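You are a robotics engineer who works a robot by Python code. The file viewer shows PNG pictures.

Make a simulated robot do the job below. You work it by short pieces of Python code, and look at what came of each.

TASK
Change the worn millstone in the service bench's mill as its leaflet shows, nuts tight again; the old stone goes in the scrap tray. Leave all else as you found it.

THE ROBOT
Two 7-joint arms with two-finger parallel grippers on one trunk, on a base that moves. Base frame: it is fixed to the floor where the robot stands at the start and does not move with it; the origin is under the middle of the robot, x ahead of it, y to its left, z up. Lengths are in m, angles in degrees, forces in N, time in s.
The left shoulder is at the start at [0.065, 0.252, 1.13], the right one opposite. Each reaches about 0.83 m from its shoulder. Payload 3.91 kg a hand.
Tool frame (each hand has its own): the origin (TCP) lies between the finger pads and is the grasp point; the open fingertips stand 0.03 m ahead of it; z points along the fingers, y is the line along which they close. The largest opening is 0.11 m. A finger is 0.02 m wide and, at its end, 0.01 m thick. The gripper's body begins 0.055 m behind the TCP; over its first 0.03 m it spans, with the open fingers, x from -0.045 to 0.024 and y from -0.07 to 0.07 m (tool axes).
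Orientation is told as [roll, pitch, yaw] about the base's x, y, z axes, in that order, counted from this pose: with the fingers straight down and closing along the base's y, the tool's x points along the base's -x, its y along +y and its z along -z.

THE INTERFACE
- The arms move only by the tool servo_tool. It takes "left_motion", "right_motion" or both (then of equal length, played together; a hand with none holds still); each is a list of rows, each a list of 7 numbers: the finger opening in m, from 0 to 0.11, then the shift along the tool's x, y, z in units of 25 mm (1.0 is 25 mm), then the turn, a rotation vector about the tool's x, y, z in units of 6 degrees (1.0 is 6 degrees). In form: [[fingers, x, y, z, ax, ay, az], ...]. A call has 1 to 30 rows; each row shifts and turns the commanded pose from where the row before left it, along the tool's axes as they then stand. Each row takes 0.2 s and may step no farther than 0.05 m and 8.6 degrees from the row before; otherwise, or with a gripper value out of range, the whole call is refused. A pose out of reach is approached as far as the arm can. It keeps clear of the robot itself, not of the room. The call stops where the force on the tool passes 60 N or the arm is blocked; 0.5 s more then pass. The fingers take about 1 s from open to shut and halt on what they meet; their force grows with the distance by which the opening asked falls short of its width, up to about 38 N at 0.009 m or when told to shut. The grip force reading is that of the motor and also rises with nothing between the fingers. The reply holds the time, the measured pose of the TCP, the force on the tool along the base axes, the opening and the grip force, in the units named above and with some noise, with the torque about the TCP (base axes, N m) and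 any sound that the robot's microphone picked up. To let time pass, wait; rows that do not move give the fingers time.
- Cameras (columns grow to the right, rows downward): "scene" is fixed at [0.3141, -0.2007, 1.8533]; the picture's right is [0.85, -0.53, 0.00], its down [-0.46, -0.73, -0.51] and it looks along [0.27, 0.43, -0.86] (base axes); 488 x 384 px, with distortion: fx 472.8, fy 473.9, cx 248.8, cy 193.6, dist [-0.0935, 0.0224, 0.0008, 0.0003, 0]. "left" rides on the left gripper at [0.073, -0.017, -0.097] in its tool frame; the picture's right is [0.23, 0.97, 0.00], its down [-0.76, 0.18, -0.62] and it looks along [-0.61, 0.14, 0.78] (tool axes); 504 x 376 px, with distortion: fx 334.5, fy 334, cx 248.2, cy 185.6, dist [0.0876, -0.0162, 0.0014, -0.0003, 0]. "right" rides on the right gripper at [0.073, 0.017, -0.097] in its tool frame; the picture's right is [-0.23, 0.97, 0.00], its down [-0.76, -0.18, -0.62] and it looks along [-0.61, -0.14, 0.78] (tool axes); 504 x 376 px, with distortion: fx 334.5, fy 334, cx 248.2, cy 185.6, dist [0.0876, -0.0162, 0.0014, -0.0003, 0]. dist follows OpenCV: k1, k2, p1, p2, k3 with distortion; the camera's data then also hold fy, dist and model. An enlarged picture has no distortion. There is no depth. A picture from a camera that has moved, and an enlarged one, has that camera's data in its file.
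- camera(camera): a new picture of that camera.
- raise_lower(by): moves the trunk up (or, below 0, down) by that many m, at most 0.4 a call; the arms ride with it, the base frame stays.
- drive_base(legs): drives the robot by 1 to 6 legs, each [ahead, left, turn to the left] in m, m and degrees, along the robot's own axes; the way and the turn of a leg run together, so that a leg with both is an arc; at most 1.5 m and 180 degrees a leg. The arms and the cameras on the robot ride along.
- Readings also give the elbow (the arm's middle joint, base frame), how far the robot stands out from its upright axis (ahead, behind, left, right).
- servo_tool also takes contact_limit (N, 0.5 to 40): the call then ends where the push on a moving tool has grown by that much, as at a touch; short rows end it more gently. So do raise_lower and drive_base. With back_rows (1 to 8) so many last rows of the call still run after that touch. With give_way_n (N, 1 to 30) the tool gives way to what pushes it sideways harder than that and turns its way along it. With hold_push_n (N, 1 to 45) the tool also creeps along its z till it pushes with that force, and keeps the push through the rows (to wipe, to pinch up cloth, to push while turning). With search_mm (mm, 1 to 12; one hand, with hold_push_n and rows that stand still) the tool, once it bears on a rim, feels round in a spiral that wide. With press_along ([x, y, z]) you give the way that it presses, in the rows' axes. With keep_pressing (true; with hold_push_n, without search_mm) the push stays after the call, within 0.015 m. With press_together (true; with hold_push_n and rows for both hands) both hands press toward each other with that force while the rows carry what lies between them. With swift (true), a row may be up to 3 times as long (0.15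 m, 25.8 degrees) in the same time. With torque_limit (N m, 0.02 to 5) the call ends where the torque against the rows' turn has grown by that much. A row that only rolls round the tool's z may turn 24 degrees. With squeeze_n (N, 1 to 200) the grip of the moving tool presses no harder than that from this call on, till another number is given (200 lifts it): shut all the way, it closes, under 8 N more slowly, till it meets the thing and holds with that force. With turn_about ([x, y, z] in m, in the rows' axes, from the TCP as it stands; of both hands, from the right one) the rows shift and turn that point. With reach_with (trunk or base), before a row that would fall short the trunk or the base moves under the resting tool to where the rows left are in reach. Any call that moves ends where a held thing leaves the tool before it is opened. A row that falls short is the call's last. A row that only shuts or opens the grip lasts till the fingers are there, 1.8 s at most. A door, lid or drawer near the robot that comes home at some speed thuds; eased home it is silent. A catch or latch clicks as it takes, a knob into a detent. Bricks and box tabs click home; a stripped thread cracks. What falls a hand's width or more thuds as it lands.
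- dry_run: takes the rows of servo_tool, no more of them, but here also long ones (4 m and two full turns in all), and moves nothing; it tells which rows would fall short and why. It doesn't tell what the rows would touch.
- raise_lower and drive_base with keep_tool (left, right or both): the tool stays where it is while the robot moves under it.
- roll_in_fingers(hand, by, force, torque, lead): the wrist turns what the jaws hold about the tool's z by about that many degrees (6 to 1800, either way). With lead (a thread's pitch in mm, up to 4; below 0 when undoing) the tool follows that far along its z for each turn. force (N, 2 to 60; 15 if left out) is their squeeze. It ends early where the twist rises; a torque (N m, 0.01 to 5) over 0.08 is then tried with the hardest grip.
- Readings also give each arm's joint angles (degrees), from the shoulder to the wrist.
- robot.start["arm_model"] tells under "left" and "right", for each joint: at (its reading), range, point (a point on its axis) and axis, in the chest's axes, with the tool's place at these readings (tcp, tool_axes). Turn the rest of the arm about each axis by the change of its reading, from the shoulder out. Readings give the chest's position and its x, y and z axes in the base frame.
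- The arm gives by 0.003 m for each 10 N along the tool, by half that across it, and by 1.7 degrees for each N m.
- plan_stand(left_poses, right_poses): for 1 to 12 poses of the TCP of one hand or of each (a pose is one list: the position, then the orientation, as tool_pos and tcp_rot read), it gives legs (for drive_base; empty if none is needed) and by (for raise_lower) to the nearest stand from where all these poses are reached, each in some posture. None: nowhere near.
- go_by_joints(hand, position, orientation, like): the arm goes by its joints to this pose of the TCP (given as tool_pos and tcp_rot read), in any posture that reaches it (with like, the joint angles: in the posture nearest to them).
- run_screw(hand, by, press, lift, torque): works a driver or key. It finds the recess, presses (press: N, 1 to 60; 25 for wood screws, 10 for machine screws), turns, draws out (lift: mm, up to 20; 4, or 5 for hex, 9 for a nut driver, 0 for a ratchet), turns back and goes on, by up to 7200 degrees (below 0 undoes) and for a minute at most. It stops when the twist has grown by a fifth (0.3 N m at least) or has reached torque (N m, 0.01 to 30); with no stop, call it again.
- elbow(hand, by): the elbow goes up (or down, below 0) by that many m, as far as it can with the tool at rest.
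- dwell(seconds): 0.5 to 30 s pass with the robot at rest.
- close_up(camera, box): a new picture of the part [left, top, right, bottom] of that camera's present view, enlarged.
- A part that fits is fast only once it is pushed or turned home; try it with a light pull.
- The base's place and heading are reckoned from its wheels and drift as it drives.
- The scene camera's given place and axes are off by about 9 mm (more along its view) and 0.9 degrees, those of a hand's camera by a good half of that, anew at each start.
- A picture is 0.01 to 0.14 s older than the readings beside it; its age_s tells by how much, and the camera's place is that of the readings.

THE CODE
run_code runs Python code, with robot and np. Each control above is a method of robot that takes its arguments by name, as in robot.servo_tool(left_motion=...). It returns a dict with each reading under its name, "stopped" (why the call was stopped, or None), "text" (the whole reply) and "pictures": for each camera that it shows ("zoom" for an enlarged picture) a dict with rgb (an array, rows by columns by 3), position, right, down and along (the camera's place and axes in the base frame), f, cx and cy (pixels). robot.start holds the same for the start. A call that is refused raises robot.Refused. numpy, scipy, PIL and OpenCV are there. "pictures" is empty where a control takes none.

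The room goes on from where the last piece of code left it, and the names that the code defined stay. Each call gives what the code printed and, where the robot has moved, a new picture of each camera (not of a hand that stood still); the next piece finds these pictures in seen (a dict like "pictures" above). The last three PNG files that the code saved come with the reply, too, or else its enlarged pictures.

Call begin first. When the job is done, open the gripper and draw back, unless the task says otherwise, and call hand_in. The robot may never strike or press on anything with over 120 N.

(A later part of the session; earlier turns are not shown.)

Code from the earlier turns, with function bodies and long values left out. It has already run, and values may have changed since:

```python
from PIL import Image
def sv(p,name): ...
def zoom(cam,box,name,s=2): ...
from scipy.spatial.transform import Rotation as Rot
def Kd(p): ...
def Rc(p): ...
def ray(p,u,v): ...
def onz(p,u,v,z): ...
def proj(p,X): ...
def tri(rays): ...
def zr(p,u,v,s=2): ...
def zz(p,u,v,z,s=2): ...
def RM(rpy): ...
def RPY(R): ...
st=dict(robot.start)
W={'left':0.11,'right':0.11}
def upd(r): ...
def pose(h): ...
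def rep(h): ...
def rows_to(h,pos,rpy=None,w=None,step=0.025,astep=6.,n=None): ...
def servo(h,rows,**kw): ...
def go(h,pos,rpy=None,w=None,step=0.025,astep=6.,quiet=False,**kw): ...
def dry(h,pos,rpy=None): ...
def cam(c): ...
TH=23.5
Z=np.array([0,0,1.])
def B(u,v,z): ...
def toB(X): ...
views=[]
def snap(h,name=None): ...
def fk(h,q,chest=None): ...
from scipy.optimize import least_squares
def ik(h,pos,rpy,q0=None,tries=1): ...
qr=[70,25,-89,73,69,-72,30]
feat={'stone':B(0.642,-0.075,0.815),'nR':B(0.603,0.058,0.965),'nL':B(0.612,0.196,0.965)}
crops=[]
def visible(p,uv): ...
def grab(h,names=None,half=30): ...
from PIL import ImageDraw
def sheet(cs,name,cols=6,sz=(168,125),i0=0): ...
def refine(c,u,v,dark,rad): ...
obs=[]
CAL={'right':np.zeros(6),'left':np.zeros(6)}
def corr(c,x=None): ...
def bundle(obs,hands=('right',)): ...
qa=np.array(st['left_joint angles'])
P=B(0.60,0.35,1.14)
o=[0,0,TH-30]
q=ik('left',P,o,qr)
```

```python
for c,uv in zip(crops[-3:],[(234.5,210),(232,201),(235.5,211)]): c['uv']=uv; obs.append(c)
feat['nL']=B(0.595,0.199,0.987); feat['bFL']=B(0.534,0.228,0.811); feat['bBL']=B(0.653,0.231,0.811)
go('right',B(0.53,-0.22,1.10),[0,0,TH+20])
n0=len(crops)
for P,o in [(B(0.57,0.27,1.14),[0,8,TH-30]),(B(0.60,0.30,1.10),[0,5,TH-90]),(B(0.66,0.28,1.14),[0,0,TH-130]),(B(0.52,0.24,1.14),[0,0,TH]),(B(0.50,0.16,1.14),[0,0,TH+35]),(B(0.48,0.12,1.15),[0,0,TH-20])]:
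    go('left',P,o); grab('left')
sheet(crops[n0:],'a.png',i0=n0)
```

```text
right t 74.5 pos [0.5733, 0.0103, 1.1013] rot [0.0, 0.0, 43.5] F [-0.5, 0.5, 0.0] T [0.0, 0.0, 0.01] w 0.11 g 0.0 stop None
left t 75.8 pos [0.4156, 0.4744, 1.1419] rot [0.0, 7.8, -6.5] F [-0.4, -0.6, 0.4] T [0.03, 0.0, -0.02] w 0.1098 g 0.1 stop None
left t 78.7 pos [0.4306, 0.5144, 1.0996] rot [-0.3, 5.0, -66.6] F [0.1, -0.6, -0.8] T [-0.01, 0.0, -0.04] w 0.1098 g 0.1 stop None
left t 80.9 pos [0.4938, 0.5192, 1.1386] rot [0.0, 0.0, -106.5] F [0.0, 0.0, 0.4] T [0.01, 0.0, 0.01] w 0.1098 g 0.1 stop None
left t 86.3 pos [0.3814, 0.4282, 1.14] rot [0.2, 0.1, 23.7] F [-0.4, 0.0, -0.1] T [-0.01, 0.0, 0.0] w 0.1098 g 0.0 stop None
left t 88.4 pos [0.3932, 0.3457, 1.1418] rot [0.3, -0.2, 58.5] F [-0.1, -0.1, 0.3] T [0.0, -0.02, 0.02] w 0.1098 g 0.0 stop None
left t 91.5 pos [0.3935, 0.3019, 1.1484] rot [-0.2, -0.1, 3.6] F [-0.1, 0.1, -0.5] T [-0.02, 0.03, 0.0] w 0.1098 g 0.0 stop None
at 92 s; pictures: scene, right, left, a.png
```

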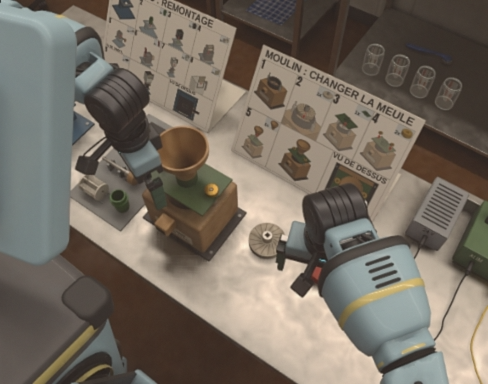

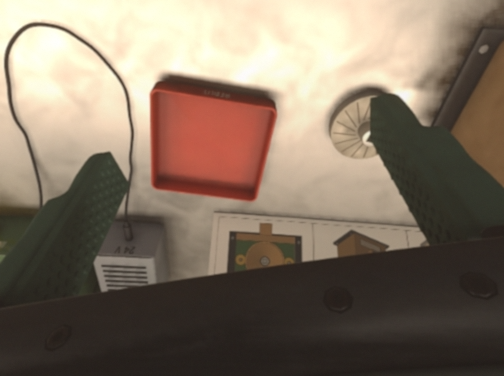

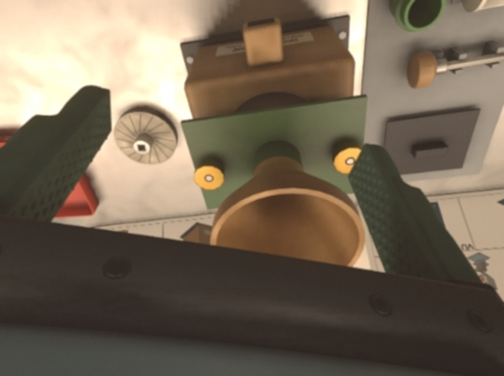

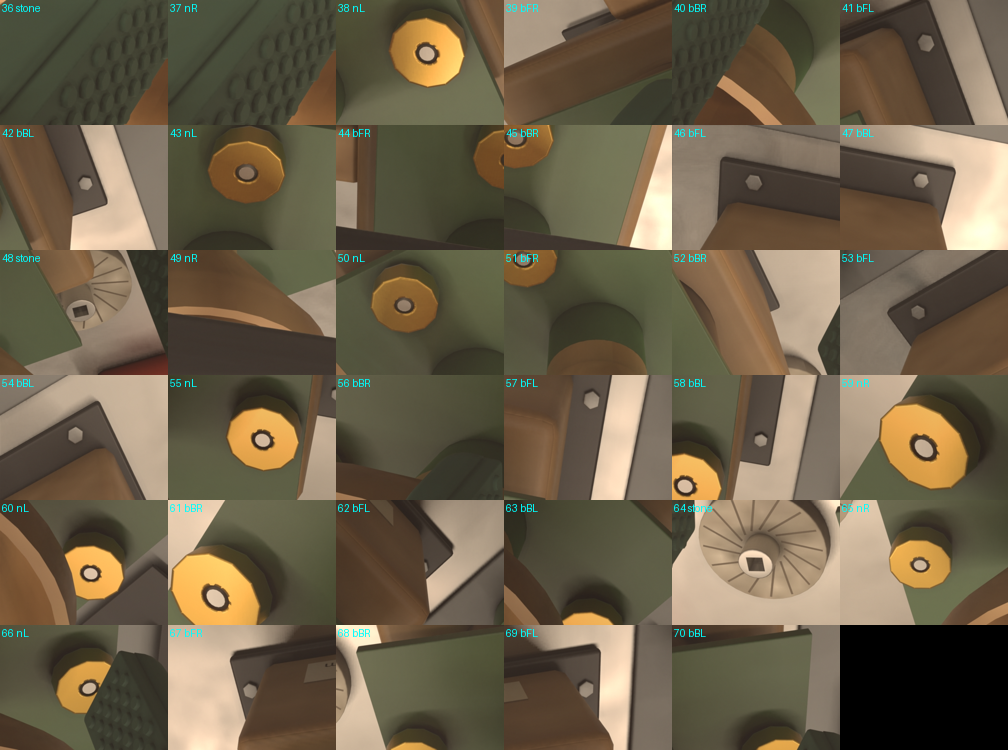

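```python
seeds={38:('nL',427,53),41:('bFL',926,43),42:('bBL',85,183),43:('nL',246,173),46:('bFL',753,182),47:('bBL',921,180),48:('stone',80,312),50:('nL',403,305),53:('bFL',918,312),54:('bBL',75,435),55:('nL',262,440),57:('bFL',591,399),58:('bBL',761,440),59:('nR',924,448),60:('nL',90,573),64:('stone',756,564),65:('nR',920,565),66:('nL',89,688),67:('bFR',251,690),69:('bFL',586,689)}
for i,(n,x,y) in seeds.items():
    c=crops[i]; j=i-n0; u=(x-(j%6)*168+.5)*3-.5; v=(y-(j//6)*125+.5)*376/125-.5
    uu,vv,m=refine(c,u,v,n=='stone',30 if n=='stone' else 26)
    if np.hypot(uu-u,vv-v)>3: uu,vv=u,v
    c['n']=n;c['uv']=(uu,vv);obs.append(c)
bundle(obs,('right','left'))
C=(feat['nL']+feat['nR'])/2; d=feat['nL']-feat['nR']; print('centre',toB(C),np.linalg.norm(d),np.degrees(np.arctan2(-d[0],d[1])))
# rim from the first right view
p=corr(views[1]); pts=[(467,455),(485,418),(540,383),(620,369),(700,383),(744,430),(725,475),(660,512),(580,526),(500,505)]
def f(x): return [np.linalg.norm((zz(p,u,v,x[0])-C)[:2])-x[1] for u,v in pts]
s=least_squares(f,[1.08,0.055]); print(s.x,s.fun)
```

```text
right mm [ 1.0694  3.9773 -4.0273] +- [1.1984 0.9865 2.703 ] deg [ 0.0264  0.2387 -0.1675] +- [0.1346 0.1805 0.1878]
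left mm [  4.4955   3.3169 -10.4834] +- [1.1827 0.9154 2.8755] deg [ 0.1875 -0.0494  0.0092] +- [0.1165 0.19   0.148 ]
bBL [0.6527 0.2353 0.8143] +- [0.0006 0.0005 0.0035] [0.0009, 0.0008, 0.0003, 0.0005]
bBR [0.6589 0.0421 0.8155] +- [0.0006 0.0007 0.003 ] [0.0012, 0.0009, 0.0004, 0.0003]
bFL [0.5324 0.2312 0.8143] +- [0.0005 0.0004 0.0032] [0.0008, 0.0007, 0.0002, 0.0005, 0.001]
bFR [0.539  0.0389 0.8152] +- [0.0004 0.0004 0.0028] [0.0012, 0.001, 0.0003, 0.0004, 0.0004]
nL [0.5936 0.2053 0.9934] +- [0.0003 0.0003 0.0029] [0.0011, 0.0008, 0.0003, 0.0001, 0.0006, 0.0003]
nR [0.5985 0.0686 0.9934] +- [0.0004 0.0003 0.0026] [0.0005, 0.0001, 0.0008, 0.0007, 0.0007, 0.0004]
stone [ 0.6427 -0.0517  0.8451] +- [0.0005 0.0005 0.0028] [0.0002, 0.0006, 0.0005, 0.0005, 0.0006, 0.0002, 0.0007]
rms 0.7929225293707849
centre [0.5961 0.137  0.9934] 0.1367452498950322 25.538878288973375
[1.0901 0.0561] [ 0.0001  0.0007  0.0009 -0.0003 -0.0009 -0.0003 -0.     -0.0003  0.0012
 -0.001 ]
at 92 s; pictures: none, as the robot has not moved
```

```python
def prof(p,u,v,C):
    o,w=zr(p,u,v); t=((C-o)[:2]@w[:2])/(w[:2]@w[:2]); X=o+t*w
    return round(float(np.linalg.norm((X-C)[:2])),4),round(float(X[2]),4)
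p=corr(views[0])
for uv in [(554,290),(559,340),(562,368),(535,415),(512,478),(513,520)]: print('L',uv,prof(p,*uv,C))
for uv in [(646,275),(655,320),(665,355),(720,400),(768,445),(782,485)]: print('R',uv,prof(p,*uv,C))
def circ(c,r,z,n=60):
    a=np.linspace(0,2*np.pi,n); return np.c_[c[0]+r*np.cos(a),c[1]+r*np.sin(a),np.full(n,z)]
def overlay(p,polys,name,s=2,flip=False):
    im=Image.fromarray(p['rgb']).resize((p['rgb'].shape[1]*s,p['rgb'].shape[0]*s),Image.BICUBIC); d=ImageDraw.Draw(im)
    for P in polys:
        uv=np.atleast_2d((proj(p,P)+.5)*s-.5)
        if len(uv)==1: u,v=uv[0]; d.line([u-6,v,u+6,v],fill=(255,0,0)); d.line([u,v-6,u,v+6],fill=(255,0,0))
        else: d.line([tuple(x) for x in uv],fill=(0,255,255),width=1)
    if flip: im=im.rotate(180)
    im.save(name)
for uv in [(605,137),(404,267)]: print(toB(zz(p,*uv,0.981)))
overlay(p,[circ(C,0.056,1.090),circ(C,0.056,1.078),circ(C,0.022,1.022),circ(C,0.022,1.002),circ(C,0.022,0.982),feat['nR'],feat['bBR']],'a.png',flip=True)
```

```text
L (554, 290) (0.0225, 0.9707)
L (559, 340) (0.0239, 1.0003)
L (562, 368) (0.0245, 1.016)
L (535, 415) (0.0404, 1.0393)
L (512, 478) (0.0542, 1.0692)
L (513, 520) (0.0556, 1.0879)
R (646, 275) (0.0239, 0.9736)
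R (655, 320) (0.0232, 0.9998)
R (665, 355) (0.024, 1.0193)
R (720, 400) (0.0422, 1.0478)
R (768, 445) (0.0555, 1.0726)
R (782, 485) (0.056, 1.0896)
[0.5425 0.0432 0.981 ]
[0.6476 0.0487 0.981 ]
at 92 s; pictures: a.png
```

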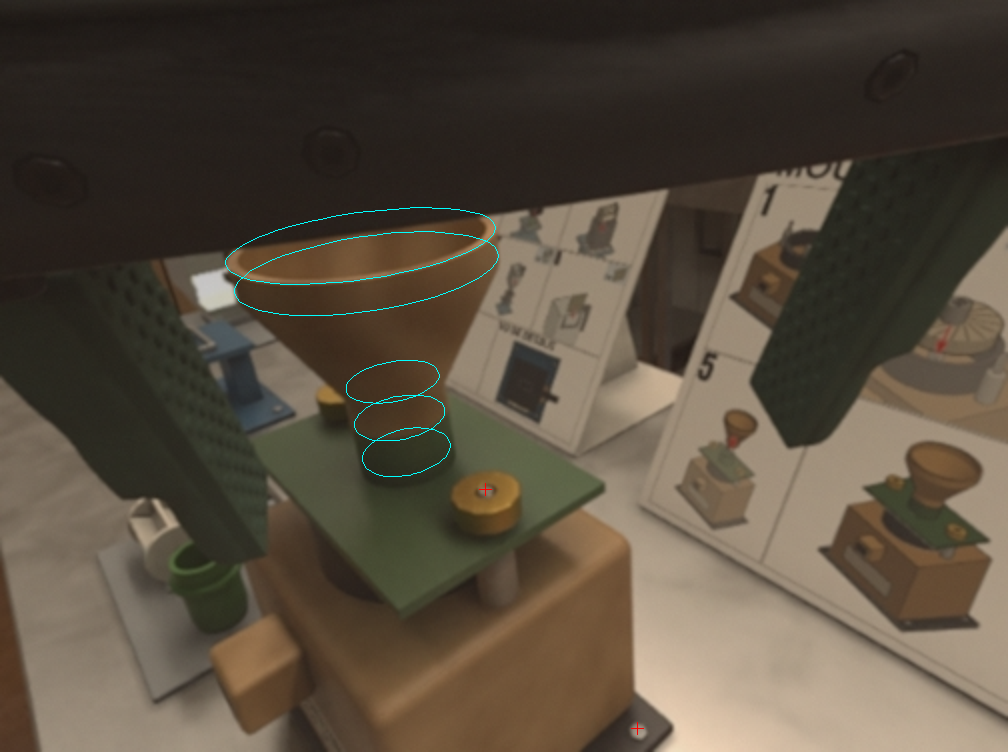

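```python
go('left',B(0.50,0.33,1.16),[0,0,TH-20])
go('right',B(0.52,-0.12,0.88),[0,0,TH+20],w=0.0)
def touch(h,dz=-0.05,lim=3,step=0.003):
    p,R=pose(h); n=int(np.ceil(abs(dz)/step)); n=min(n,30)
    d=R.T@np.array([0,0,dz/n])/0.025
    r=servo(h,[[W[h],*map(float,d),0,0,0]]*n,contact_limit=lim); rep(h); return r
r=touch('right',-0.06); print(r['text'])
go('right',B(0.52,-0.12,0.91),[0,0,TH+20])
S0=feat['stone']
go('right',[S0[0],S0[1],0.895],[0,0,TH+20])
r=touch('right',-0.035,step=0.002)
go('right',[S0[0],S0[1],0.91],[0,0,TH+20])
```

```text
left t 94.3 pos [0.3264, 0.5047, 1.1607] rot [-0.1, -0.1, 3.6] F [-0.2, 0.6, 0.0] T [-0.03, 0.03, 0.01] w 0.1098 g 0.0 stop None
right t 96.8 pos [0.5249, 0.1, 0.8789] rot [-0.1, 0.0, 43.4] F [0.0, 0.6, -0.2] T [-0.05, 0.0, 0.01] w 0.0002 g 29.5 stop None
right t 101.0 pos [0.5237, 0.0997, 0.8305] rot [0.0, -0.1, 43.4] F [-0.8, 0.4, -0.7] T [-0.01, 0.02, -0.01] w 0.0002 g 29.8 stop stopped in row 19 (right hand): the force on the tool changed by as much as was asked; the commanded pose now lies on the row's line, as far along as the tool got
t: 101.0
left_tool_pos: [0.3266, 0.5028, 1.1591]
left_tcp_rot: [-0.1, -0.1, 3.6]
left_force: [0.4, -0.7, 0.6]
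left_ft_torque: [-0.01, -0.03, 0.03]
left_width: 0.1098
left_gripper_force: 0.1
left_joint angles: [130.7, 55.7, -107.1, 122.4, 108.8, -88.3, 43.7]
left_elbow: [0.0733, 0.677, 1.3455]
right_tool_pos: [0.5237, 0.0997, 0.8305]
right_tcp_rot: [0.0, -0.1, 43.4]
right_force: [-0.8, 0.4, -0.7]
right_ft_torque: [-0.01, 0.02, -0.01]
right_width: 0.0002
right_gripper_force: 29.8
right_joint angles: [88.4, 40.0, -116.7, 105.9, 69.6, -60.4, 53.7]
right_elbow: [0.5305, -0.1646, 1.1796]
right joints allow a turn about the tool's z of: [130.0, -230.0]
trunk travel left (down, up): [-0.502, 0.012]
robot x, y, heading: [0.0957, 0.1327, 23.8]
stands out: [0.427, 0.28, 0.581, 0.522]
chest position: [0.0901, 0.129, 1.2525]
chest axes: [[0.9008, 0.3967, -0.1766], [-0.403, 0.9152, 0.0], [0.1617, 0.0712, 0.9843]]
stopped in row 19 (right hand): the force on the tool changed by as much as was asked; the commanded pose now lies on the row's line, as far along as the tool got
right t 102.3 pos [0.5225, 0.0962, 0.9104] rot [0.0, -0.1, 43.4] F [1.0, -0.1, 0.9] T [0.01, 0.0, 0.01] w 0.0002 g 29.2 stop None
right t 103.8 pos [0.6125, 0.2084, 0.8939] rot [0.2, 0.4, 43.8] F [-0.9, 0.9, 0.5] T [-0.01, 0.0, 0.05] w 0.0002 g 29.5 stop None
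right t 107.2 pos [0.6118, 0.2088, 0.8694] rot [0.1, 0.2, 44.0] F [0.4, -0.4, -0.5] T [-0.03, -0.01, 0.0] w 0.0002 g 29.4 stop stopped in row 15 (right hand): the force on the tool changed by as much as was asked; the commanded pose now lies on the row's line, as far along as the tool got
right t 108.1 pos [0.6118, 0.2092, 0.9083] rot [0.0, 0.1, 43.3] F [-0.4, -0.2, 0.5] T [0.0, -0.01, -0.01] w 0.0002 g 29.4 stop None
at 108 s; pictures: scene, right, left
```

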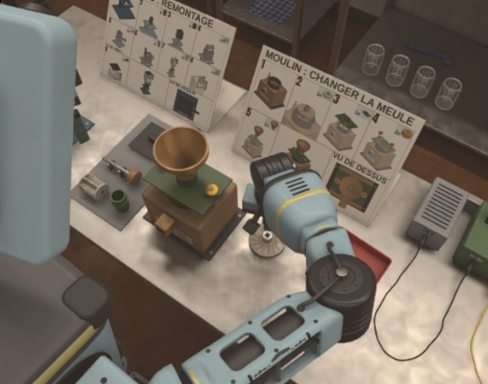

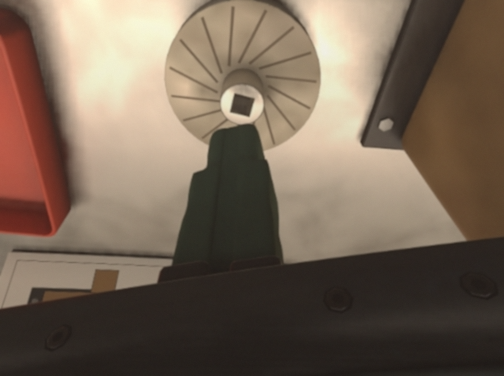

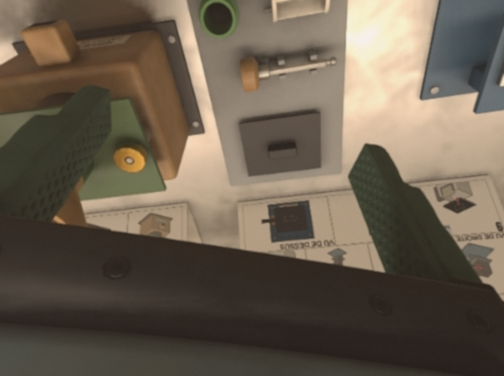

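```python
ZK={'stone':0.839}
def bundle(obs,hands=('right','left')):
    names=sorted({c['n'] for c in obs}); names=[n for n in names if sum(c['n']==n for c in obs)>1]
    obs=[c for c in obs if c['n'] in names]
    X0=np.array([tri([ray(corr(c),*c['uv']) for c in obs if c['n']==n])[0] for n in names])
    nh=len(hands)
    def f(x):
        X=x[6*nh:].reshape(-1,3); res=[]
        for c in obs:
            xc=x[6*hands.index(c['h']):][:6] if c['h'] in hands else None
            d=corr(c,xc); P=X[names.index(c['n'])]
            dist=np.linalg.norm(P-d['position'])
            res+=list((proj(d,P)-c['uv'])/d['f']*dist/(0.0002+0.0012*dist))
        for k in range(nh): res+=list(x[6*k:6*k+3]/0.004)+list(x[6*k+3:6*k+6]/0.008)
        for n,z in ZK.items():
            if n in names: res.append((X[names.index(n)][2]-z)/0.0002)
        return np.array(res)
    s=least_squares(f,np.r_[np.concatenate([CAL[h] for h in hands]),X0.ravel()],x_scale=0.001,loss='soft_l1',f_scale=2.5)
    sd=np.sqrt(np.diag(np.linalg.inv(s.jac.T@s.jac)))
    for k,h in enumerate(hands):
        CAL[h]=s.x[6*k:6*k+6]; print(h,'mm',CAL[h][:3]*1000,'+-',sd[6*k:6*k+3]*1000,'deg',np.degrees(CAL[h][3:]),'+-',np.degrees(sd[6*k+3:6*k+6]))
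    for i,n in enumerate(names):
        feat[n]=s.x[6*nh+3*i:][:3]
        print(n,toB(feat[n]),'+-',sd[6*nh+3*i:][:3].round(4),tri([ray(corr(c),*c['uv']) for c in obs if c['n']==n])[1])
    print('rms',np.sqrt(np.mean(s.fun**2)))
bundle(obs)
go('right',[S0[0],S0[1],0.88],[0,0,TH+20],w=0.06)
n0=len(crops); grab('right',['stone'],half=45)
go('right',[S0[0],S0[1],0.88],[0,0,TH-25],w=0.06); grab('right',['stone'],half=45)
go('right',[S0[0],S0[1],0.90],[0,0,TH+70],w=0.06); grab('right',['stone'],half=45)
for c in crops[n0:]: c['uv']=proj(corr(c),feat['stone']); print(c['uv'])
sheet(crops[n0:],'a.png',cols=2,sz=(504,376),i0=n0)
```

```text
right mm [0.2057 3.4737 1.0631] +- [1.0686 0.8833 1.1212] deg [ 0.0215  0.3149 -0.3628] +- [0.1228 0.1677 0.1554]
left mm [ 4.1447  3.187  -5.296 ] +- [1.0847 0.8573 1.3713] deg [ 0.2065  0.0162 -0.0654] +- [0.1095 0.1742 0.1356]
bBL [0.6527 0.2354 0.8079] +- [0.0006 0.0004 0.002 ] [0.0012, 0.001, 0.0004, 0.0008]
bBR [0.6586 0.0423 0.8105] +- [0.0005 0.0007 0.0017] [0.0009, 0.0007, 0.0005, 0.0003]
bFL [0.5322 0.2312 0.8083] +- [0.0004 0.0004 0.0015] [0.0012, 0.0009, 0.0002, 0.0004, 0.0011]
bFR [0.5388 0.0388 0.81  ] +- [0.0004 0.0004 0.0013] [0.0009, 0.0008, 0.0004, 0.0005, 0.0005]
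nL [0.5936 0.2053 0.9879] +- [0.0003 0.0003 0.0013] [0.0015, 0.001, 0.0003, 0.0002, 0.0008, 0.0003]
nR [0.5982 0.0687 0.9885] +- [0.0003 0.0003 0.0011] [0.0006, 0.0002, 0.0008, 0.0007, 0.0009, 0.0005]
stone [ 0.6432 -0.0516  0.839 ] +- [0.0004 0.0004 0.0002] [0.0003, 0.0007, 0.0004, 0.0006, 0.0005, 0.0002, 0.0005]
rms 0.8316534928884985
right t 108.9 pos [0.6085, 0.2094, 0.8813] rot [0.1, 0.1, 43.3] F [0.5, 0.3, -0.4] T [0.02, -0.01, -0.01] w 0.0604 g 0.0 stop None
right t 111.3 pos [0.6101, 0.2089, 0.8809] rot [0.0, -0.4, -1.2] F [-1.1, 0.6, 0.1] T [0.0, -0.01, 0.03] w 0.0604 g 0.0 stop None
right t 115.4 pos [0.6092, 0.2073, 0.9001] rot [0.1, 0.0, 93.4] F [0.9, 0.2, 0.0] T [-0.01, 0.0, 0.02] w 0.0604 g 0.0 stop None
[221.1971 210.285 ]
[220.7797 210.8308]
[225.2091 208.5343]
at 116 s; pictures: scene, right, a.png
```

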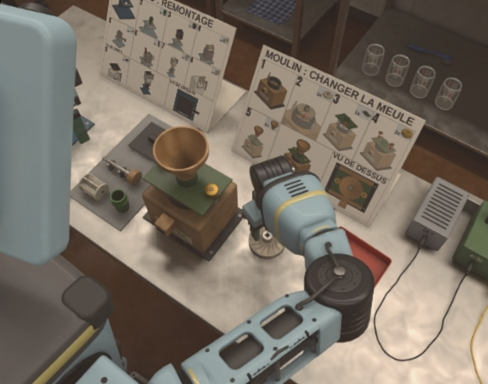

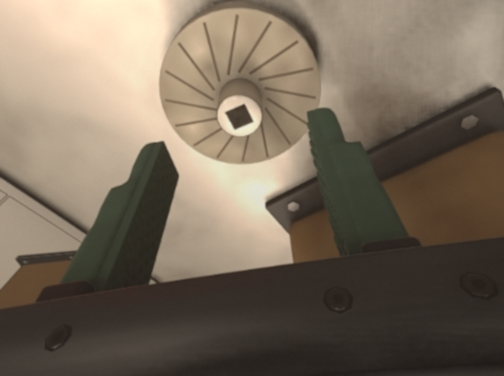

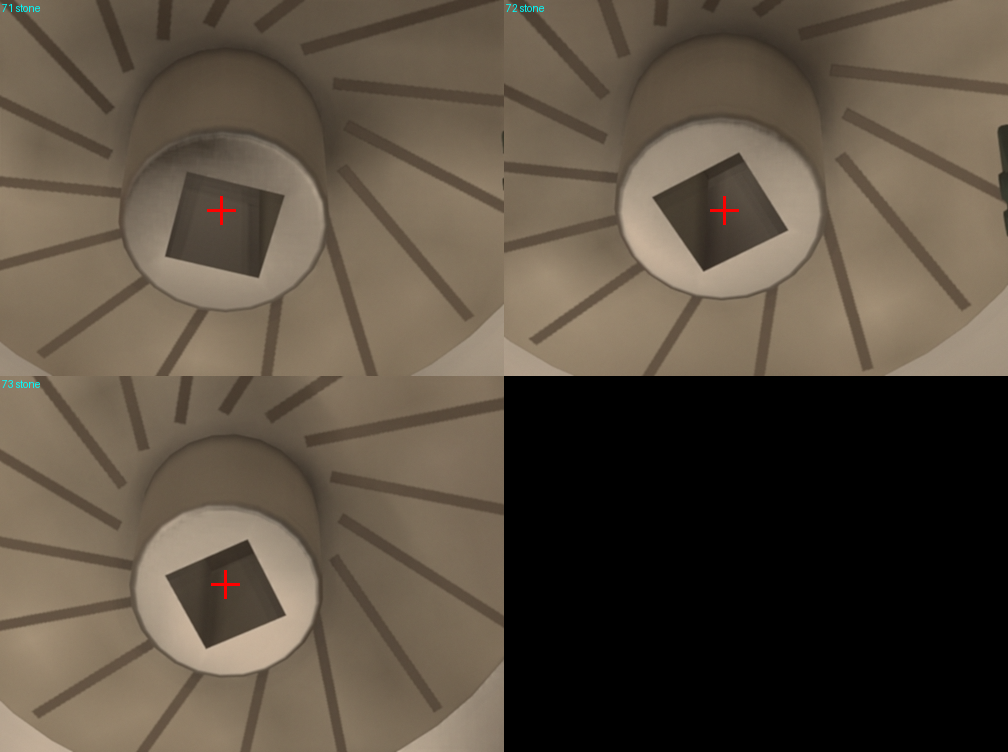

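```python
sq=[[(187,172),(285,196),(259,278),(165,256)],[(149,197),(235,153),(284,230),(199,271)],[(165,199),(248,164),(286,239),(206,272)]]
def square(c,pts,z):
    P=np.array([onz(corr(c),u,v,z) for u,v in pts]); e=np.roll(P,-1,0)-P
    a=np.degrees(np.angle(np.exp(4j*np.arctan2(e[:,1],e[:,0])).sum())/4)
    return P.mean(0),np.linalg.norm(e,axis=1),a
for c,pts in zip(crops[n0:],sq):
    m,l,a=square(c,pts,0.839); print(toB(m),l,a)
    c['uv']=proj(corr(c),m); obs.append(c)
bundle(obs)
c=corr(crops[n0+1]); print('hub d',np.linalg.norm(onz(c,112,205,0.839)-onz(c,321,212,0.839)))
C=(feat['nL']+feat['nR'])/2; print(toB(C))
def side(yaw,tilt): return RM([0,-90+tilt,yaw])@Rot.from_euler('z',180,degrees=True).as_matrix()
for yaw in (-25,-35,-45):
    R=side(TH+yaw,15)
    for q0 in ([20,20,-20,110,70,-40,130],[20,20,-40,110,-70,30,-130],[20,20,-40,110,-10,-10,-150]):
        print(yaw,[ik('left',P,R,q0)[:3] for P in (np.r_[C[:2],1.008],np.r_[C[:2],1.008]-0.1*R[:,2])])
```

```text
[ 0.6452 -0.051   0.839 ] [0.0113 0.0111 0.0112 0.0111] 15.368449480815368
[ 0.6432 -0.0522  0.839 ] [0.011  0.0111 0.0111 0.011 ] 15.362808982778004
[ 0.6439 -0.0503  0.839 ] [0.0112 0.011  0.0111 0.0111] 15.355238297226771
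right mm [1.2951 3.9915 2.3196] +- [0.6387 0.4446 0.9091] deg [ 0.0712  0.119  -0.3292] +- [0.0846 0.0851 0.1303]
left mm [ 4.5192  3.2327 -3.9821] +- [1.0331 0.8435 1.1787] deg [ 0.2047 -0.069  -0.0628] +- [0.1098 0.1623 0.1272]
bBL [0.6526 0.2355 0.8076] +- [0.0006 0.0004 0.0019] [0.0013, 0.001, 0.0004, 0.0008]
bBR [0.6585 0.0422 0.8105] +- [0.0004 0.0007 0.0017] [0.0008, 0.0008, 0.0005, 0.0004]
bFL [0.5323 0.2312 0.8077] +- [0.0004 0.0004 0.0014] [0.0012, 0.001, 0.0004, 0.0003, 0.0011]
bFR [0.5389 0.0388 0.8098] +- [0.0004 0.0004 0.0013] [0.0008, 0.0009, 0.0003, 0.0007, 0.0006]
nL [0.5936 0.2054 0.9868] +- [0.0003 0.0003 0.0011] [0.0016, 0.001, 0.0004, 0.0002, 0.0008, 0.0004]
nR [0.5982 0.0688 0.9874] +- [0.0003 0.0003 0.0008] [0.0007, 0.0004, 0.0007, 0.0007, 0.0009, 0.0003]
stone [ 0.643  -0.0513  0.8391] +- [0.0003 0.0003 0.0002] [0.0001, 0.0008, 0.0006, 0.0004, 0.0006, 0.0001, 0.0005, 0.0008, 0.0007, 0.0001]
rms 0.876778479634272
hub d 0.023221763111812052
[0.5959 0.1371 0.9871]
-25 [(array([  5., -13., -15., 123.,   9., -49., 157.]), 0.0, 10.0), (array([ -9., -11., -14., 142.,  12., -55., 154.]), 0.0, 2.0)]
-25 [(array([  57.,   38.,  -80.,  123.,  -18.,  -58., -103.]), 0.0, 21.0), (array([  49.,   48.,  -80.,  142.,  -23.,  -66., -106.]), 0.0, 2.0)]
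-25 [(array([  55.,   37.,  -78.,  123.,  -18.,  -58., -105.]), 0.0, 21.0), (array([  46.,   47.,  -77.,  142.,  -23.,  -66., -108.]), 0.0, 2.0)]
-35 [(array([  8.,  -9., -12., 122.,  25., -54., 150.]), 0.0, 14.0), (array([ -3.,  -6.,  -6., 140.,  31., -63., 147.]), 0.0, 4.0)]
-35 [(array([  62.,   42.,  -85.,  122.,  -16.,  -45., -101.]), 0.0, 22.0), (array([  53.,   57.,  -79.,  140.,  -18.,  -48., -104.]), 0.0, 4.0)]
-35 [(array([  62.,   42.,  -85.,  122.,  -16.,  -45., -101.]), 0.0, 22.0), (array([  52.,   57.,  -79.,  140.,  -18.,  -48., -105.]), 0.0, 4.0)]
-45 [(array([ 12.,  -4., -10., 120.,  39., -59., 143.]), 0.0, 19.0), (array([  3.,  -2.,   1., 136.,  48., -70., 142.]), 0.0, 8.0)]
-45 [(array([  66.,   46.,  -87.,  120.,  -13.,  -30., -102.]), 0.0, 24.0), (array([  61.,   63.,  -84.,  136.,  -16.,  -29., -101.]), 0.0, 8.0)]
-45 [(array([  66.,   46.,  -87.,  120.,  -13.,  -30., -102.]), 0.0, 24.0), (array([  61.,   63.,  -84.,  136.,  -16.,  -29., -101.]), 0.0, 8.0)]
at 116 s; pictures: none, as the robot has not moved
```

```python
go('right',B(0.60,-0.07,1.02),[0,0,TH+70],w=0.11)
go('right',B(0.56,-0.05,1.06),[0,-22,TH+75])
Rh=side(TH-48,18)
P=B(0.52,0.33,1.13)
q=ik('left',P,Rh,[66,46,-87,120,-13,-30,-102]); print(q,RPY(Rh))
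qa=np.array(st['left_joint angles'])
for s in np.linspace(0,1,7):
    p,R,e=fk('left',qa+(q[0]-qa)*s); print(toB(p),toB(e),toB(R[:,2]).round(2))
```

```text
right t 117.5 pos [0.577, 0.1754, 1.0188] rot [0.0, 0.0, 93.3] F [0.3, 0.2, -0.6] T [0.0, 0.0, 0.0] w 0.11 g 0.2 stop None
right t 118.8 pos [0.5353, 0.1773, 1.0599] rot [-0.1, -22.0, 98.7] F [-0.6, -0.7, -0.7] T [-0.04, 0.0, -0.01] w 0.11 g 0.0 stop None
(array([ -1., 100.,  -8., 138., -61.,  -2., -36.]), 0.0, 6.0, array([0.19, 0.66, 1.3 ])) [  0.   72.  155.5]
[0.4989 0.3309 1.1601] [0.3366 0.5937 1.3497] [ 0. -0. -1.]
[0.5727 0.331  1.1276] [0.3255 0.6181 1.2762] [ 0.4  -0.16 -0.9 ]
[0.6226 0.3653 1.1313] [0.2866 0.6387 1.226 ] [ 0.74 -0.19 -0.64]
[0.6342 0.4087 1.1578] [0.2366 0.6545 1.2083] [ 0.93 -0.16 -0.33]
[0.6128 0.4174 1.1845] [0.1945 0.6643 1.2224] [ 0.96 -0.26 -0.08]
[0.5726 0.3799 1.179 ] [0.1761 0.6673 1.2578] [ 0.86 -0.5  -0.07]
[0.5189 0.3301 1.1272] [0.1893 0.6628 1.2969] [ 0.63 -0.71 -0.32]
at 119 s; pictures: scene, right
```

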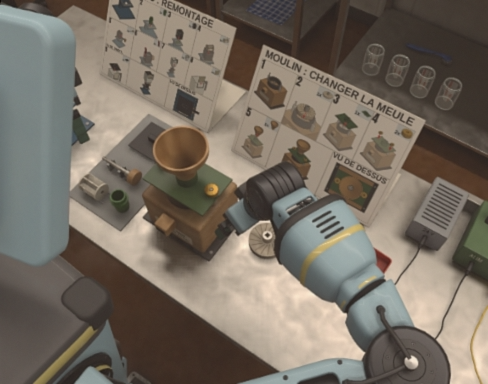

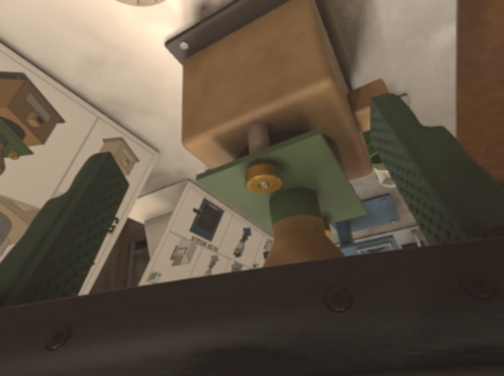

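```python
def gochk(h,pos,rpy=None,**kw):
    t=robot.dry_run(**{h+'_motion':rows_to(h,pos,rpy,n=15)})['text']
    if 'every row is in reach' not in t:
        print('NOT REACHABLE',t); raise RuntimeError('reach')
    r=go(h,pos,rpy,**kw); print('   q',st[h+'_joint angles'],toB(st[h+'_elbow'])); return r
gochk('left',B(0.58,0.38,1.12),[0,0,80])
gochk('left',B(0.58,0.38,1.10),[0,20,155.5])
gochk('left',B(0.58,0.34,1.08),[0,72,155.5])
```

```text
left t 121.9 pos [0.3785, 0.5799, 1.1198] rot [0.2, 0.2, 79.8] F [-0.6, 0.7, -0.3] T [-0.02, 0.02, 0.0] w 0.1098 g 0.0 stop None
   q [128.8, 53.7, -116.1, 106.3, 105.1, -83.1, 104.0] [0.3492 0.5867 1.3401]
left t 125.3 pos [0.3827, 0.5798, 1.1023] rot [-0.1, 19.9, 155.3] F [0.6, 0.0, -0.6] T [-0.01, 0.03, 0.02] w 0.1098 g 0.1 stop None
   q [148.8, 55.5, -146.5, 114.3, 111.5, -48.6, 172.2] [0.3048 0.5997 1.3834]
left t 128.0 pos [0.3941, 0.5434, 1.0806] rot [0.0, 72.1, 156.2] F [-0.8, -0.3, 0.2] T [0.0, 0.01, 0.0] w 0.1098 g 0.0 stop None
   q [93.3, 81.9, -103.1, 125.0, 132.4, -3.1, 123.7] [0.2279 0.6611 1.2273]
at 128 s; pictures: scene, left
```

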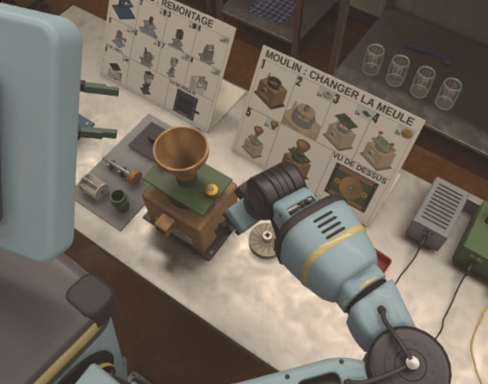

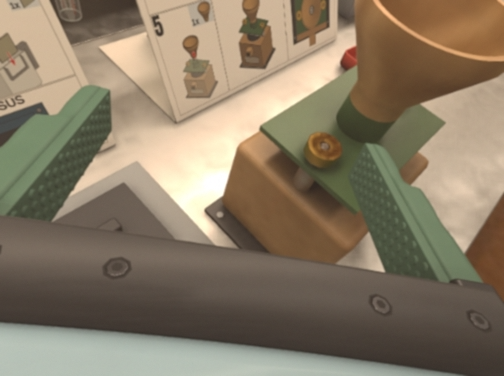

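```python
dh=Rh[:,2].copy(); dh[2]=0; dh/=np.linalg.norm(dh)
G=np.r_[C[:2],1.008]-0.008*dh
gochk('left',G-0.11*dh+0.02*Z,Rh,w=0.075)
def zm(h,box=None,X=None,half=60):
    p=snap(h)
    if box is None:
        uv=proj(corr(p),X); u=np.clip(uv[0],half*1.34,503-half*1.34); v=np.clip(uv[1],half,375-half)
        box=[int(u-half*1.34),int(v-half),int(u+half*1.34),int(v+half)]
    z=dict(robot.close_up(camera=h,box=box)['pictures']['zoom']); z.update(tp=p['tp'],tR=p['tR'],h=h)
    return corr(z)
pr=zm('right',X=G,half=70)
overlay(pr,[circ(C,0.024,1.018),circ(C,0.024,0.997),circ(C,0.024,0.975),feat['nR'],circ(feat['nR'],0.0145,0.9875)],'a.png',flip=True)
pl=zm('left',X=G,half=70)
overlay(pl,[circ(C,0.024,1.018),circ(C,0.024,0.997),circ(C,0.024,0.975),feat['nL'],circ(feat['nL'],0.0145,0.9875)],'b.png')
```

```text
left t 129.6 pos [0.3847, 0.4107, 1.027] rot [-0.7, 71.9, 154.4] F [0.6, -0.5, -0.2] T [0.0, -0.02, 0.03] w 0.0751 g 0.0 stop None
   q [104.4, 61.1, -133.1, 136.1, 140.2, 31.9, 113.5] [0.3314 0.6165 1.2421]
at 131 s; pictures: scene, left, a.png, b.png
```

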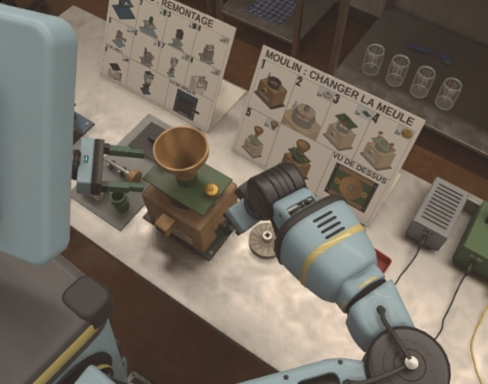

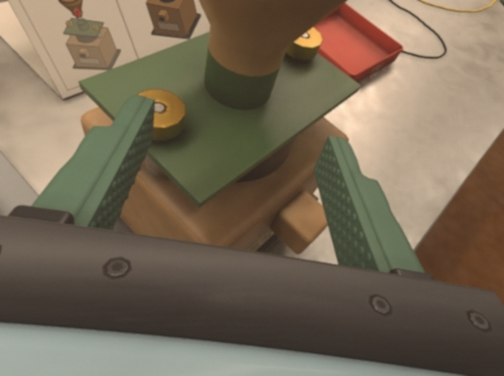

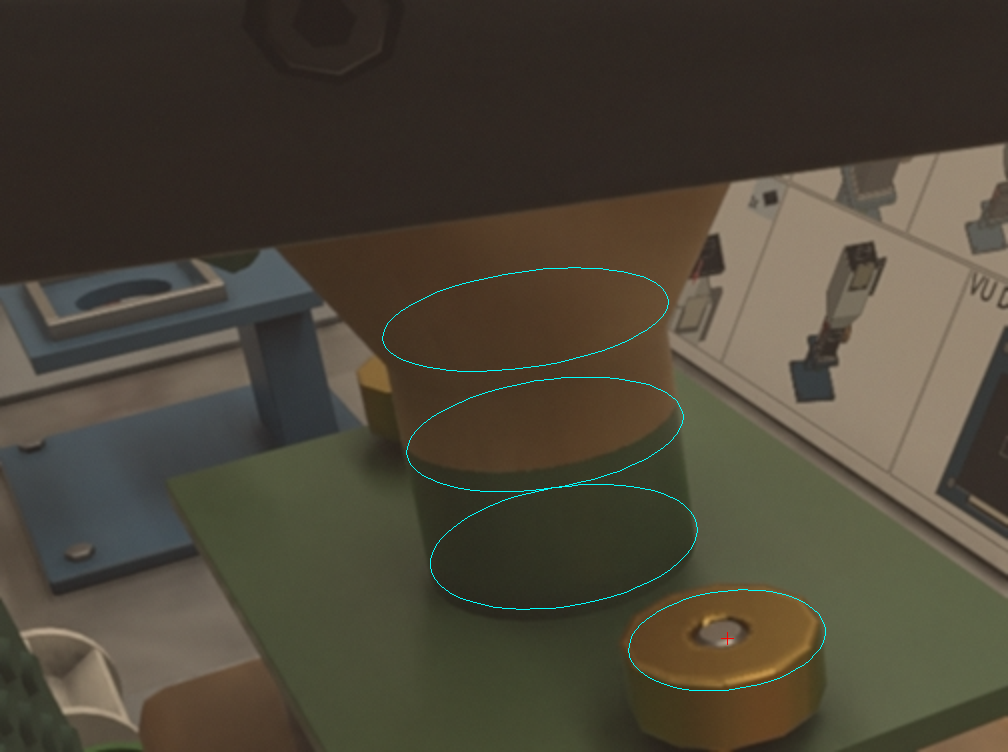

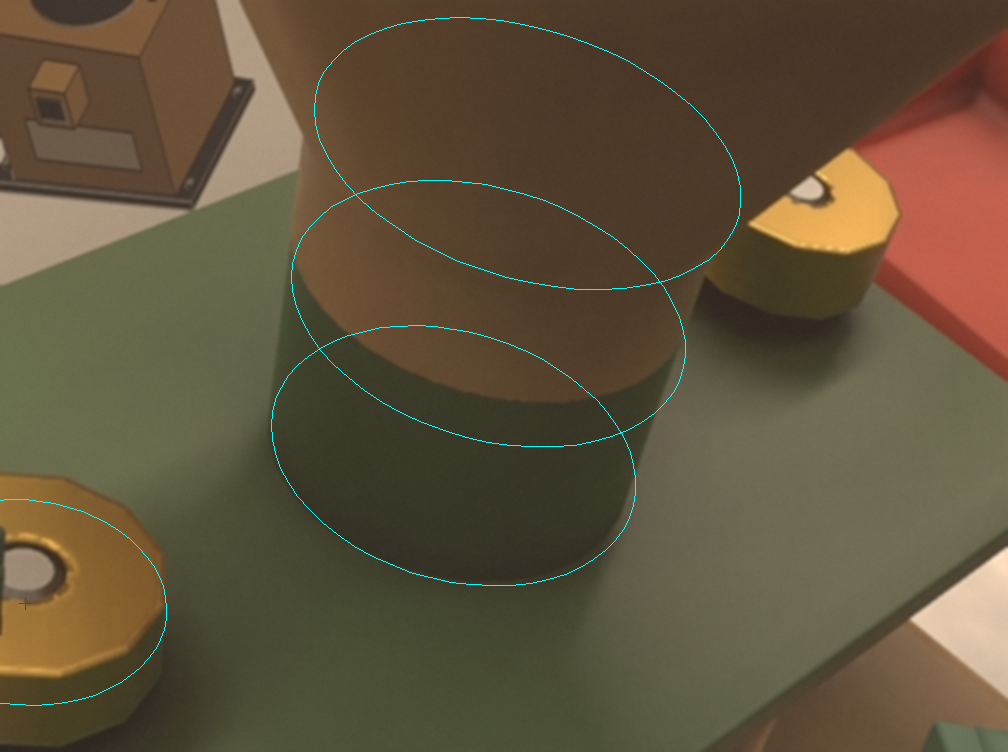

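```python
G=np.r_[C[:2],1.011]-0.008*dh
gochk('left',G-0.06*dh+0.003*Z,Rh,w=0.075,step=0.015,contact_limit=5)
gochk('left',G,Rh,w=0.075,step=0.008,contact_limit=4)
pr=zm('right',X=G,half=70)
def fingers(h,w=None):
    p,R=pose(h); w=st[h+'_width'] if w is None else w
    return [p+np.array([[-.01,s*w/2,-.03],[-.01,s*w/2,.03],[.01,s*w/2,.03],[.01,s*w/2,-.03]])@R.T for s in (-1,1)]
overlay(pr,[circ(C,0.024,1.016),circ(C,0.024,1.0)]+fingers('left'),'a.png',flip=True)
```

```text
left t 133.2 pos [0.432, 0.393, 1.013] rot [-0.6, 71.9, 155.0] F [0.7, 0.8, 0.0] T [0.02, -0.03, -0.02] w 0.0751 g 0.1 stop None
   q [101.1, 51.3, -129.0, 129.2, 143.9, 35.1, 114.9] [0.3769 0.581  1.2349]
left t 136.0 pos [0.4834, 0.3669, 1.0106] rot [0.8, 71.9, 156.4] F [-0.2, 0.7, 0.0] T [-0.01, 0.0, 0.0] w 0.0751 g 0.1 stop None
   q [99.8, 41.2, -124.9, 121.0, 149.6, 35.5, 115.8] [0.4183 0.5361 1.2311]
at 137 s; pictures: scene, left, a.png
```

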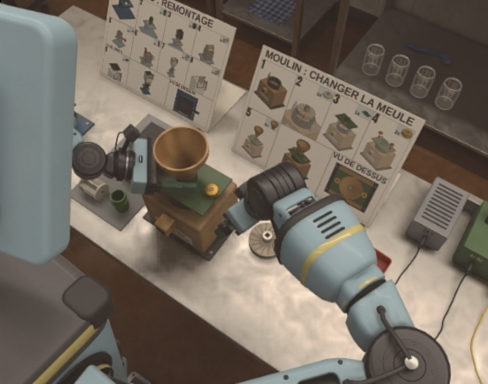

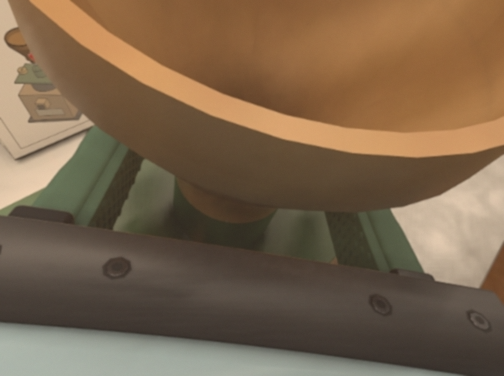

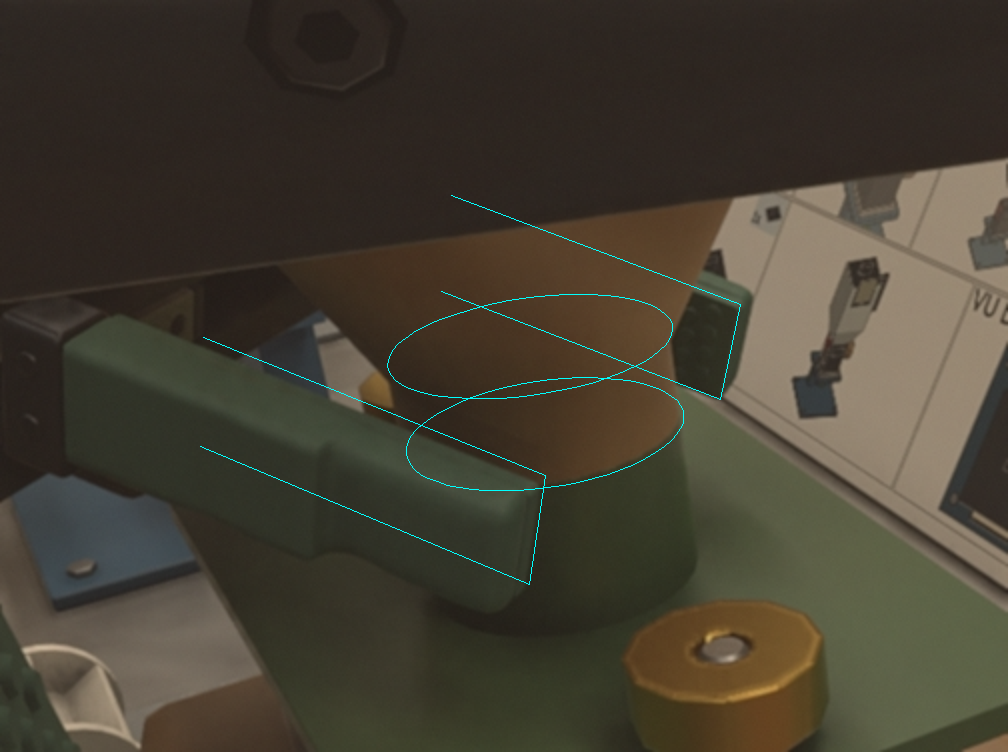

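```python
def mv(h,d,n=1,w=None,**kw):
    p,R=pose(h); dd=R.T@np.array(d,float)/n/0.025
    w=W[h] if w is None else w
    r=servo(h,[[float(w),*map(float,dd),0,0,0]]*n,**kw); rep(h); return r
def grip(h,w,**kw):
    r=servo(h,[[float(w),0,0,0,0,0,0]]*3,**kw); rep(h); print('   meanF',r.get(h+'_mean force'), [l for l in r['text'].split('\n') if 'sound' in l or 'heard' in l]); return r
mv('left',[0,0,-0.001])
grip('left',0.056)
r=grip('left',0.0,squeeze_n=25)
pr=zm('right',X=G,half=70)
overlay(pr,fingers('left'),'a.png',flip=True)
```

```text
left t 137.0 pos [0.4836, 0.3664, 1.0085] rot [0.9, 71.9, 156.5] F [-0.4, -0.3, 0.0] T [0.0, -0.01, 0.03] w 0.0751 g 0.1 stop None
left t 138.0 pos [0.4834, 0.366, 1.0087] rot [0.9, 71.9, 156.5] F [0.0, 0.0, 0.4] T [0.0, 0.0, 0.02] w 0.056 g 0.0 stop None
   meanF [-0.45, -0.1, 0.14] []
left t 139.3 pos [0.4834, 0.3683, 1.0075] rot [1.4, 71.8, 157.2] F [0.7, 2.4, 0.2] T [0.05, 0.06, 0.0] w 0.047 g 22.7 stop None
   meanF [0.68, 1.56, -0.43] ['heard: pop']
at 140 s; pictures: scene, left, a.png
```

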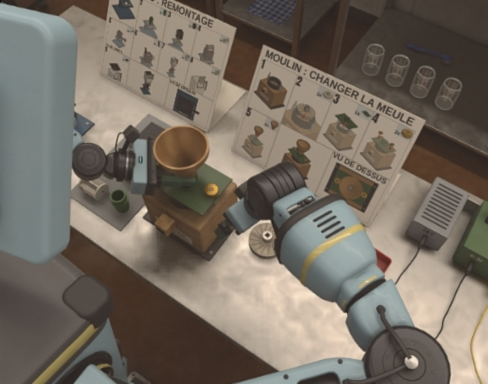

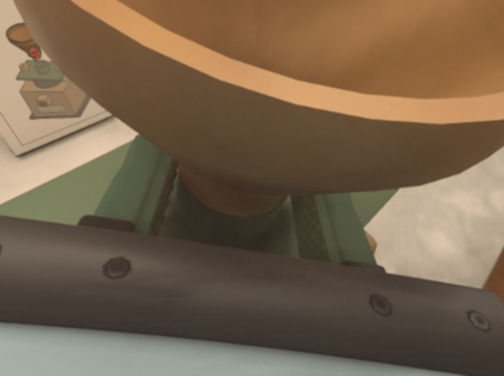

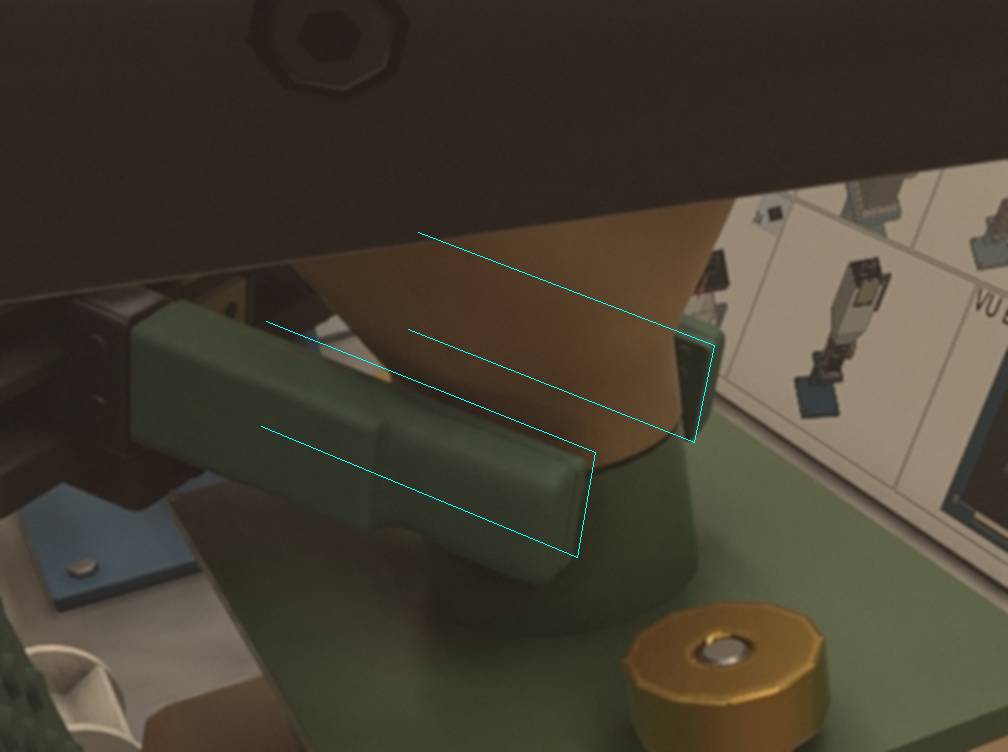

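```python
HOP=pose('left'); print(HOP[0],RPY(HOP[1]))
r=mv('left',[0,0,0.012],n=6,contact_limit=15); print(r['text'][-300:])
pr=zm('right',X=G,half=70); overlay(pr,fingers('left'),'a.png',flip=True)
```

```text
[0.4834 0.3683 1.0075] [  1.4  71.8 157.2]
left t 141.3 pos [0.4846, 0.3664, 1.0155] rot [0.1, 72.0, 156.0] F [1.7, 1.8, 2.9] T [0.1, -0.07, 0.01] w 0.0463 g 22.3 stop stopped in row 5 (left hand): the force on the tool changed by as much as was asked; the commanded pose now lies on the row's line, as far along as the tool got
, 0.543]
chest position: [0.0896, 0.1286, 1.2516]
chest axes: [[0.9008, 0.3965, -0.1771], [-0.4029, 0.9153, 0.0], [0.1621, 0.0714, 0.9842]]
stopped in row 5 (left hand): the force on the tool changed by as much as was asked; the commanded pose now lies on the row's line, as far along as the tool got
at 142 s; pictures: scene, left, a.png
```

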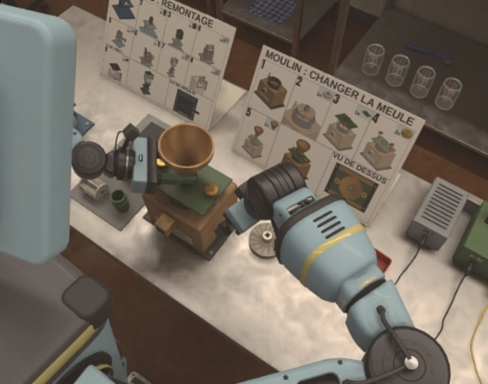

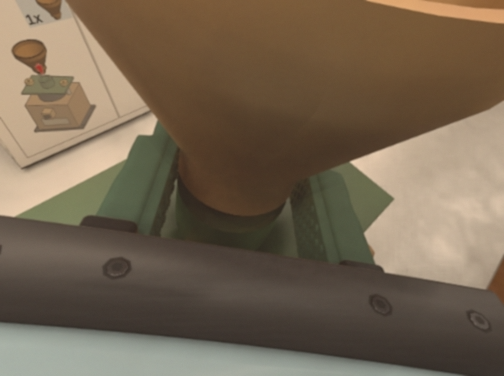

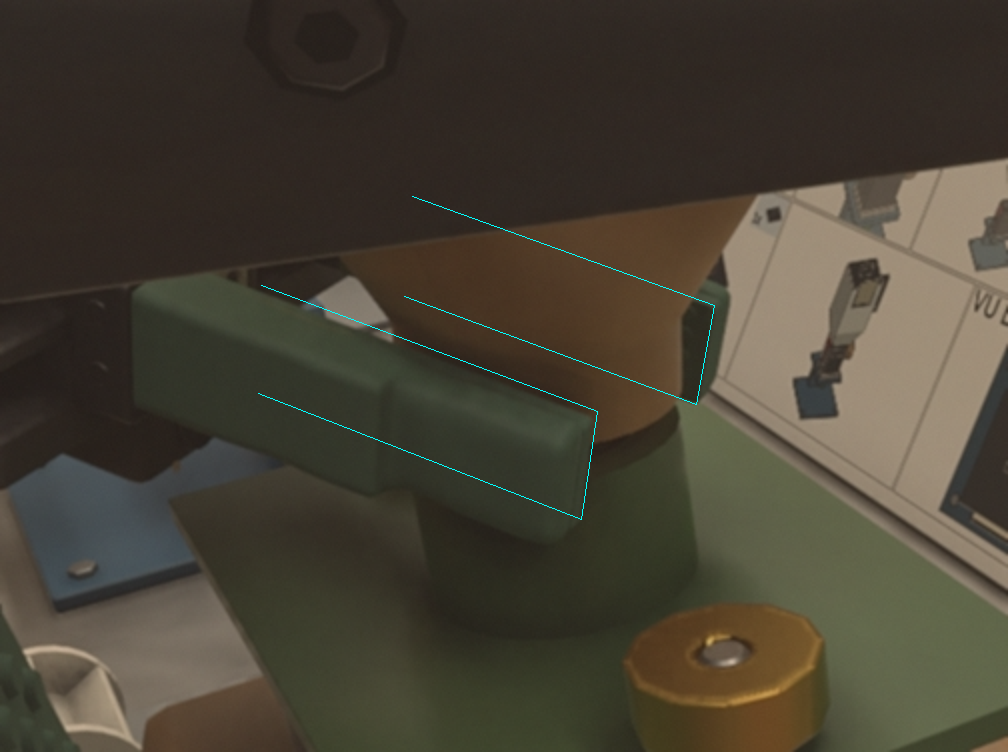

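```python
mv('left',[0,0,-0.006],n=3,contact_limit=8)
grip('left',0.066)
pr=zm('right',X=G,half=70); overlay(pr,fingers('left')+[circ(C,0.024,1.014),circ(C,0.024,1.0)],'a.png',flip=True)
zoom('scene',[140,115,250,215],'b.png');
```

```text
left t 143.2 pos [0.4863, 0.3662, 1.0158] rot [-1.8, 72.6, 154.2] F [0.9, 0.2, 0.5] T [0.02, -0.03, -0.03] w 0.0463 g 22.3 stop stopped in row 3 (left hand): the force on the tool changed by as much as was asked; the commanded pose now lies on the row's line, as far along as the tool got
left t 144.1 pos [0.4836, 0.3671, 1.0152] rot [1.4, 71.9, 157.2] F [-0.5, 0.8, 0.4] T [-0.02, -0.03, -0.02] w 0.0663 g 0.1 stop None
   meanF [0.17, -0.04, -0.14] []
at 145 s; pictures: scene, left, a.png, b.png
```

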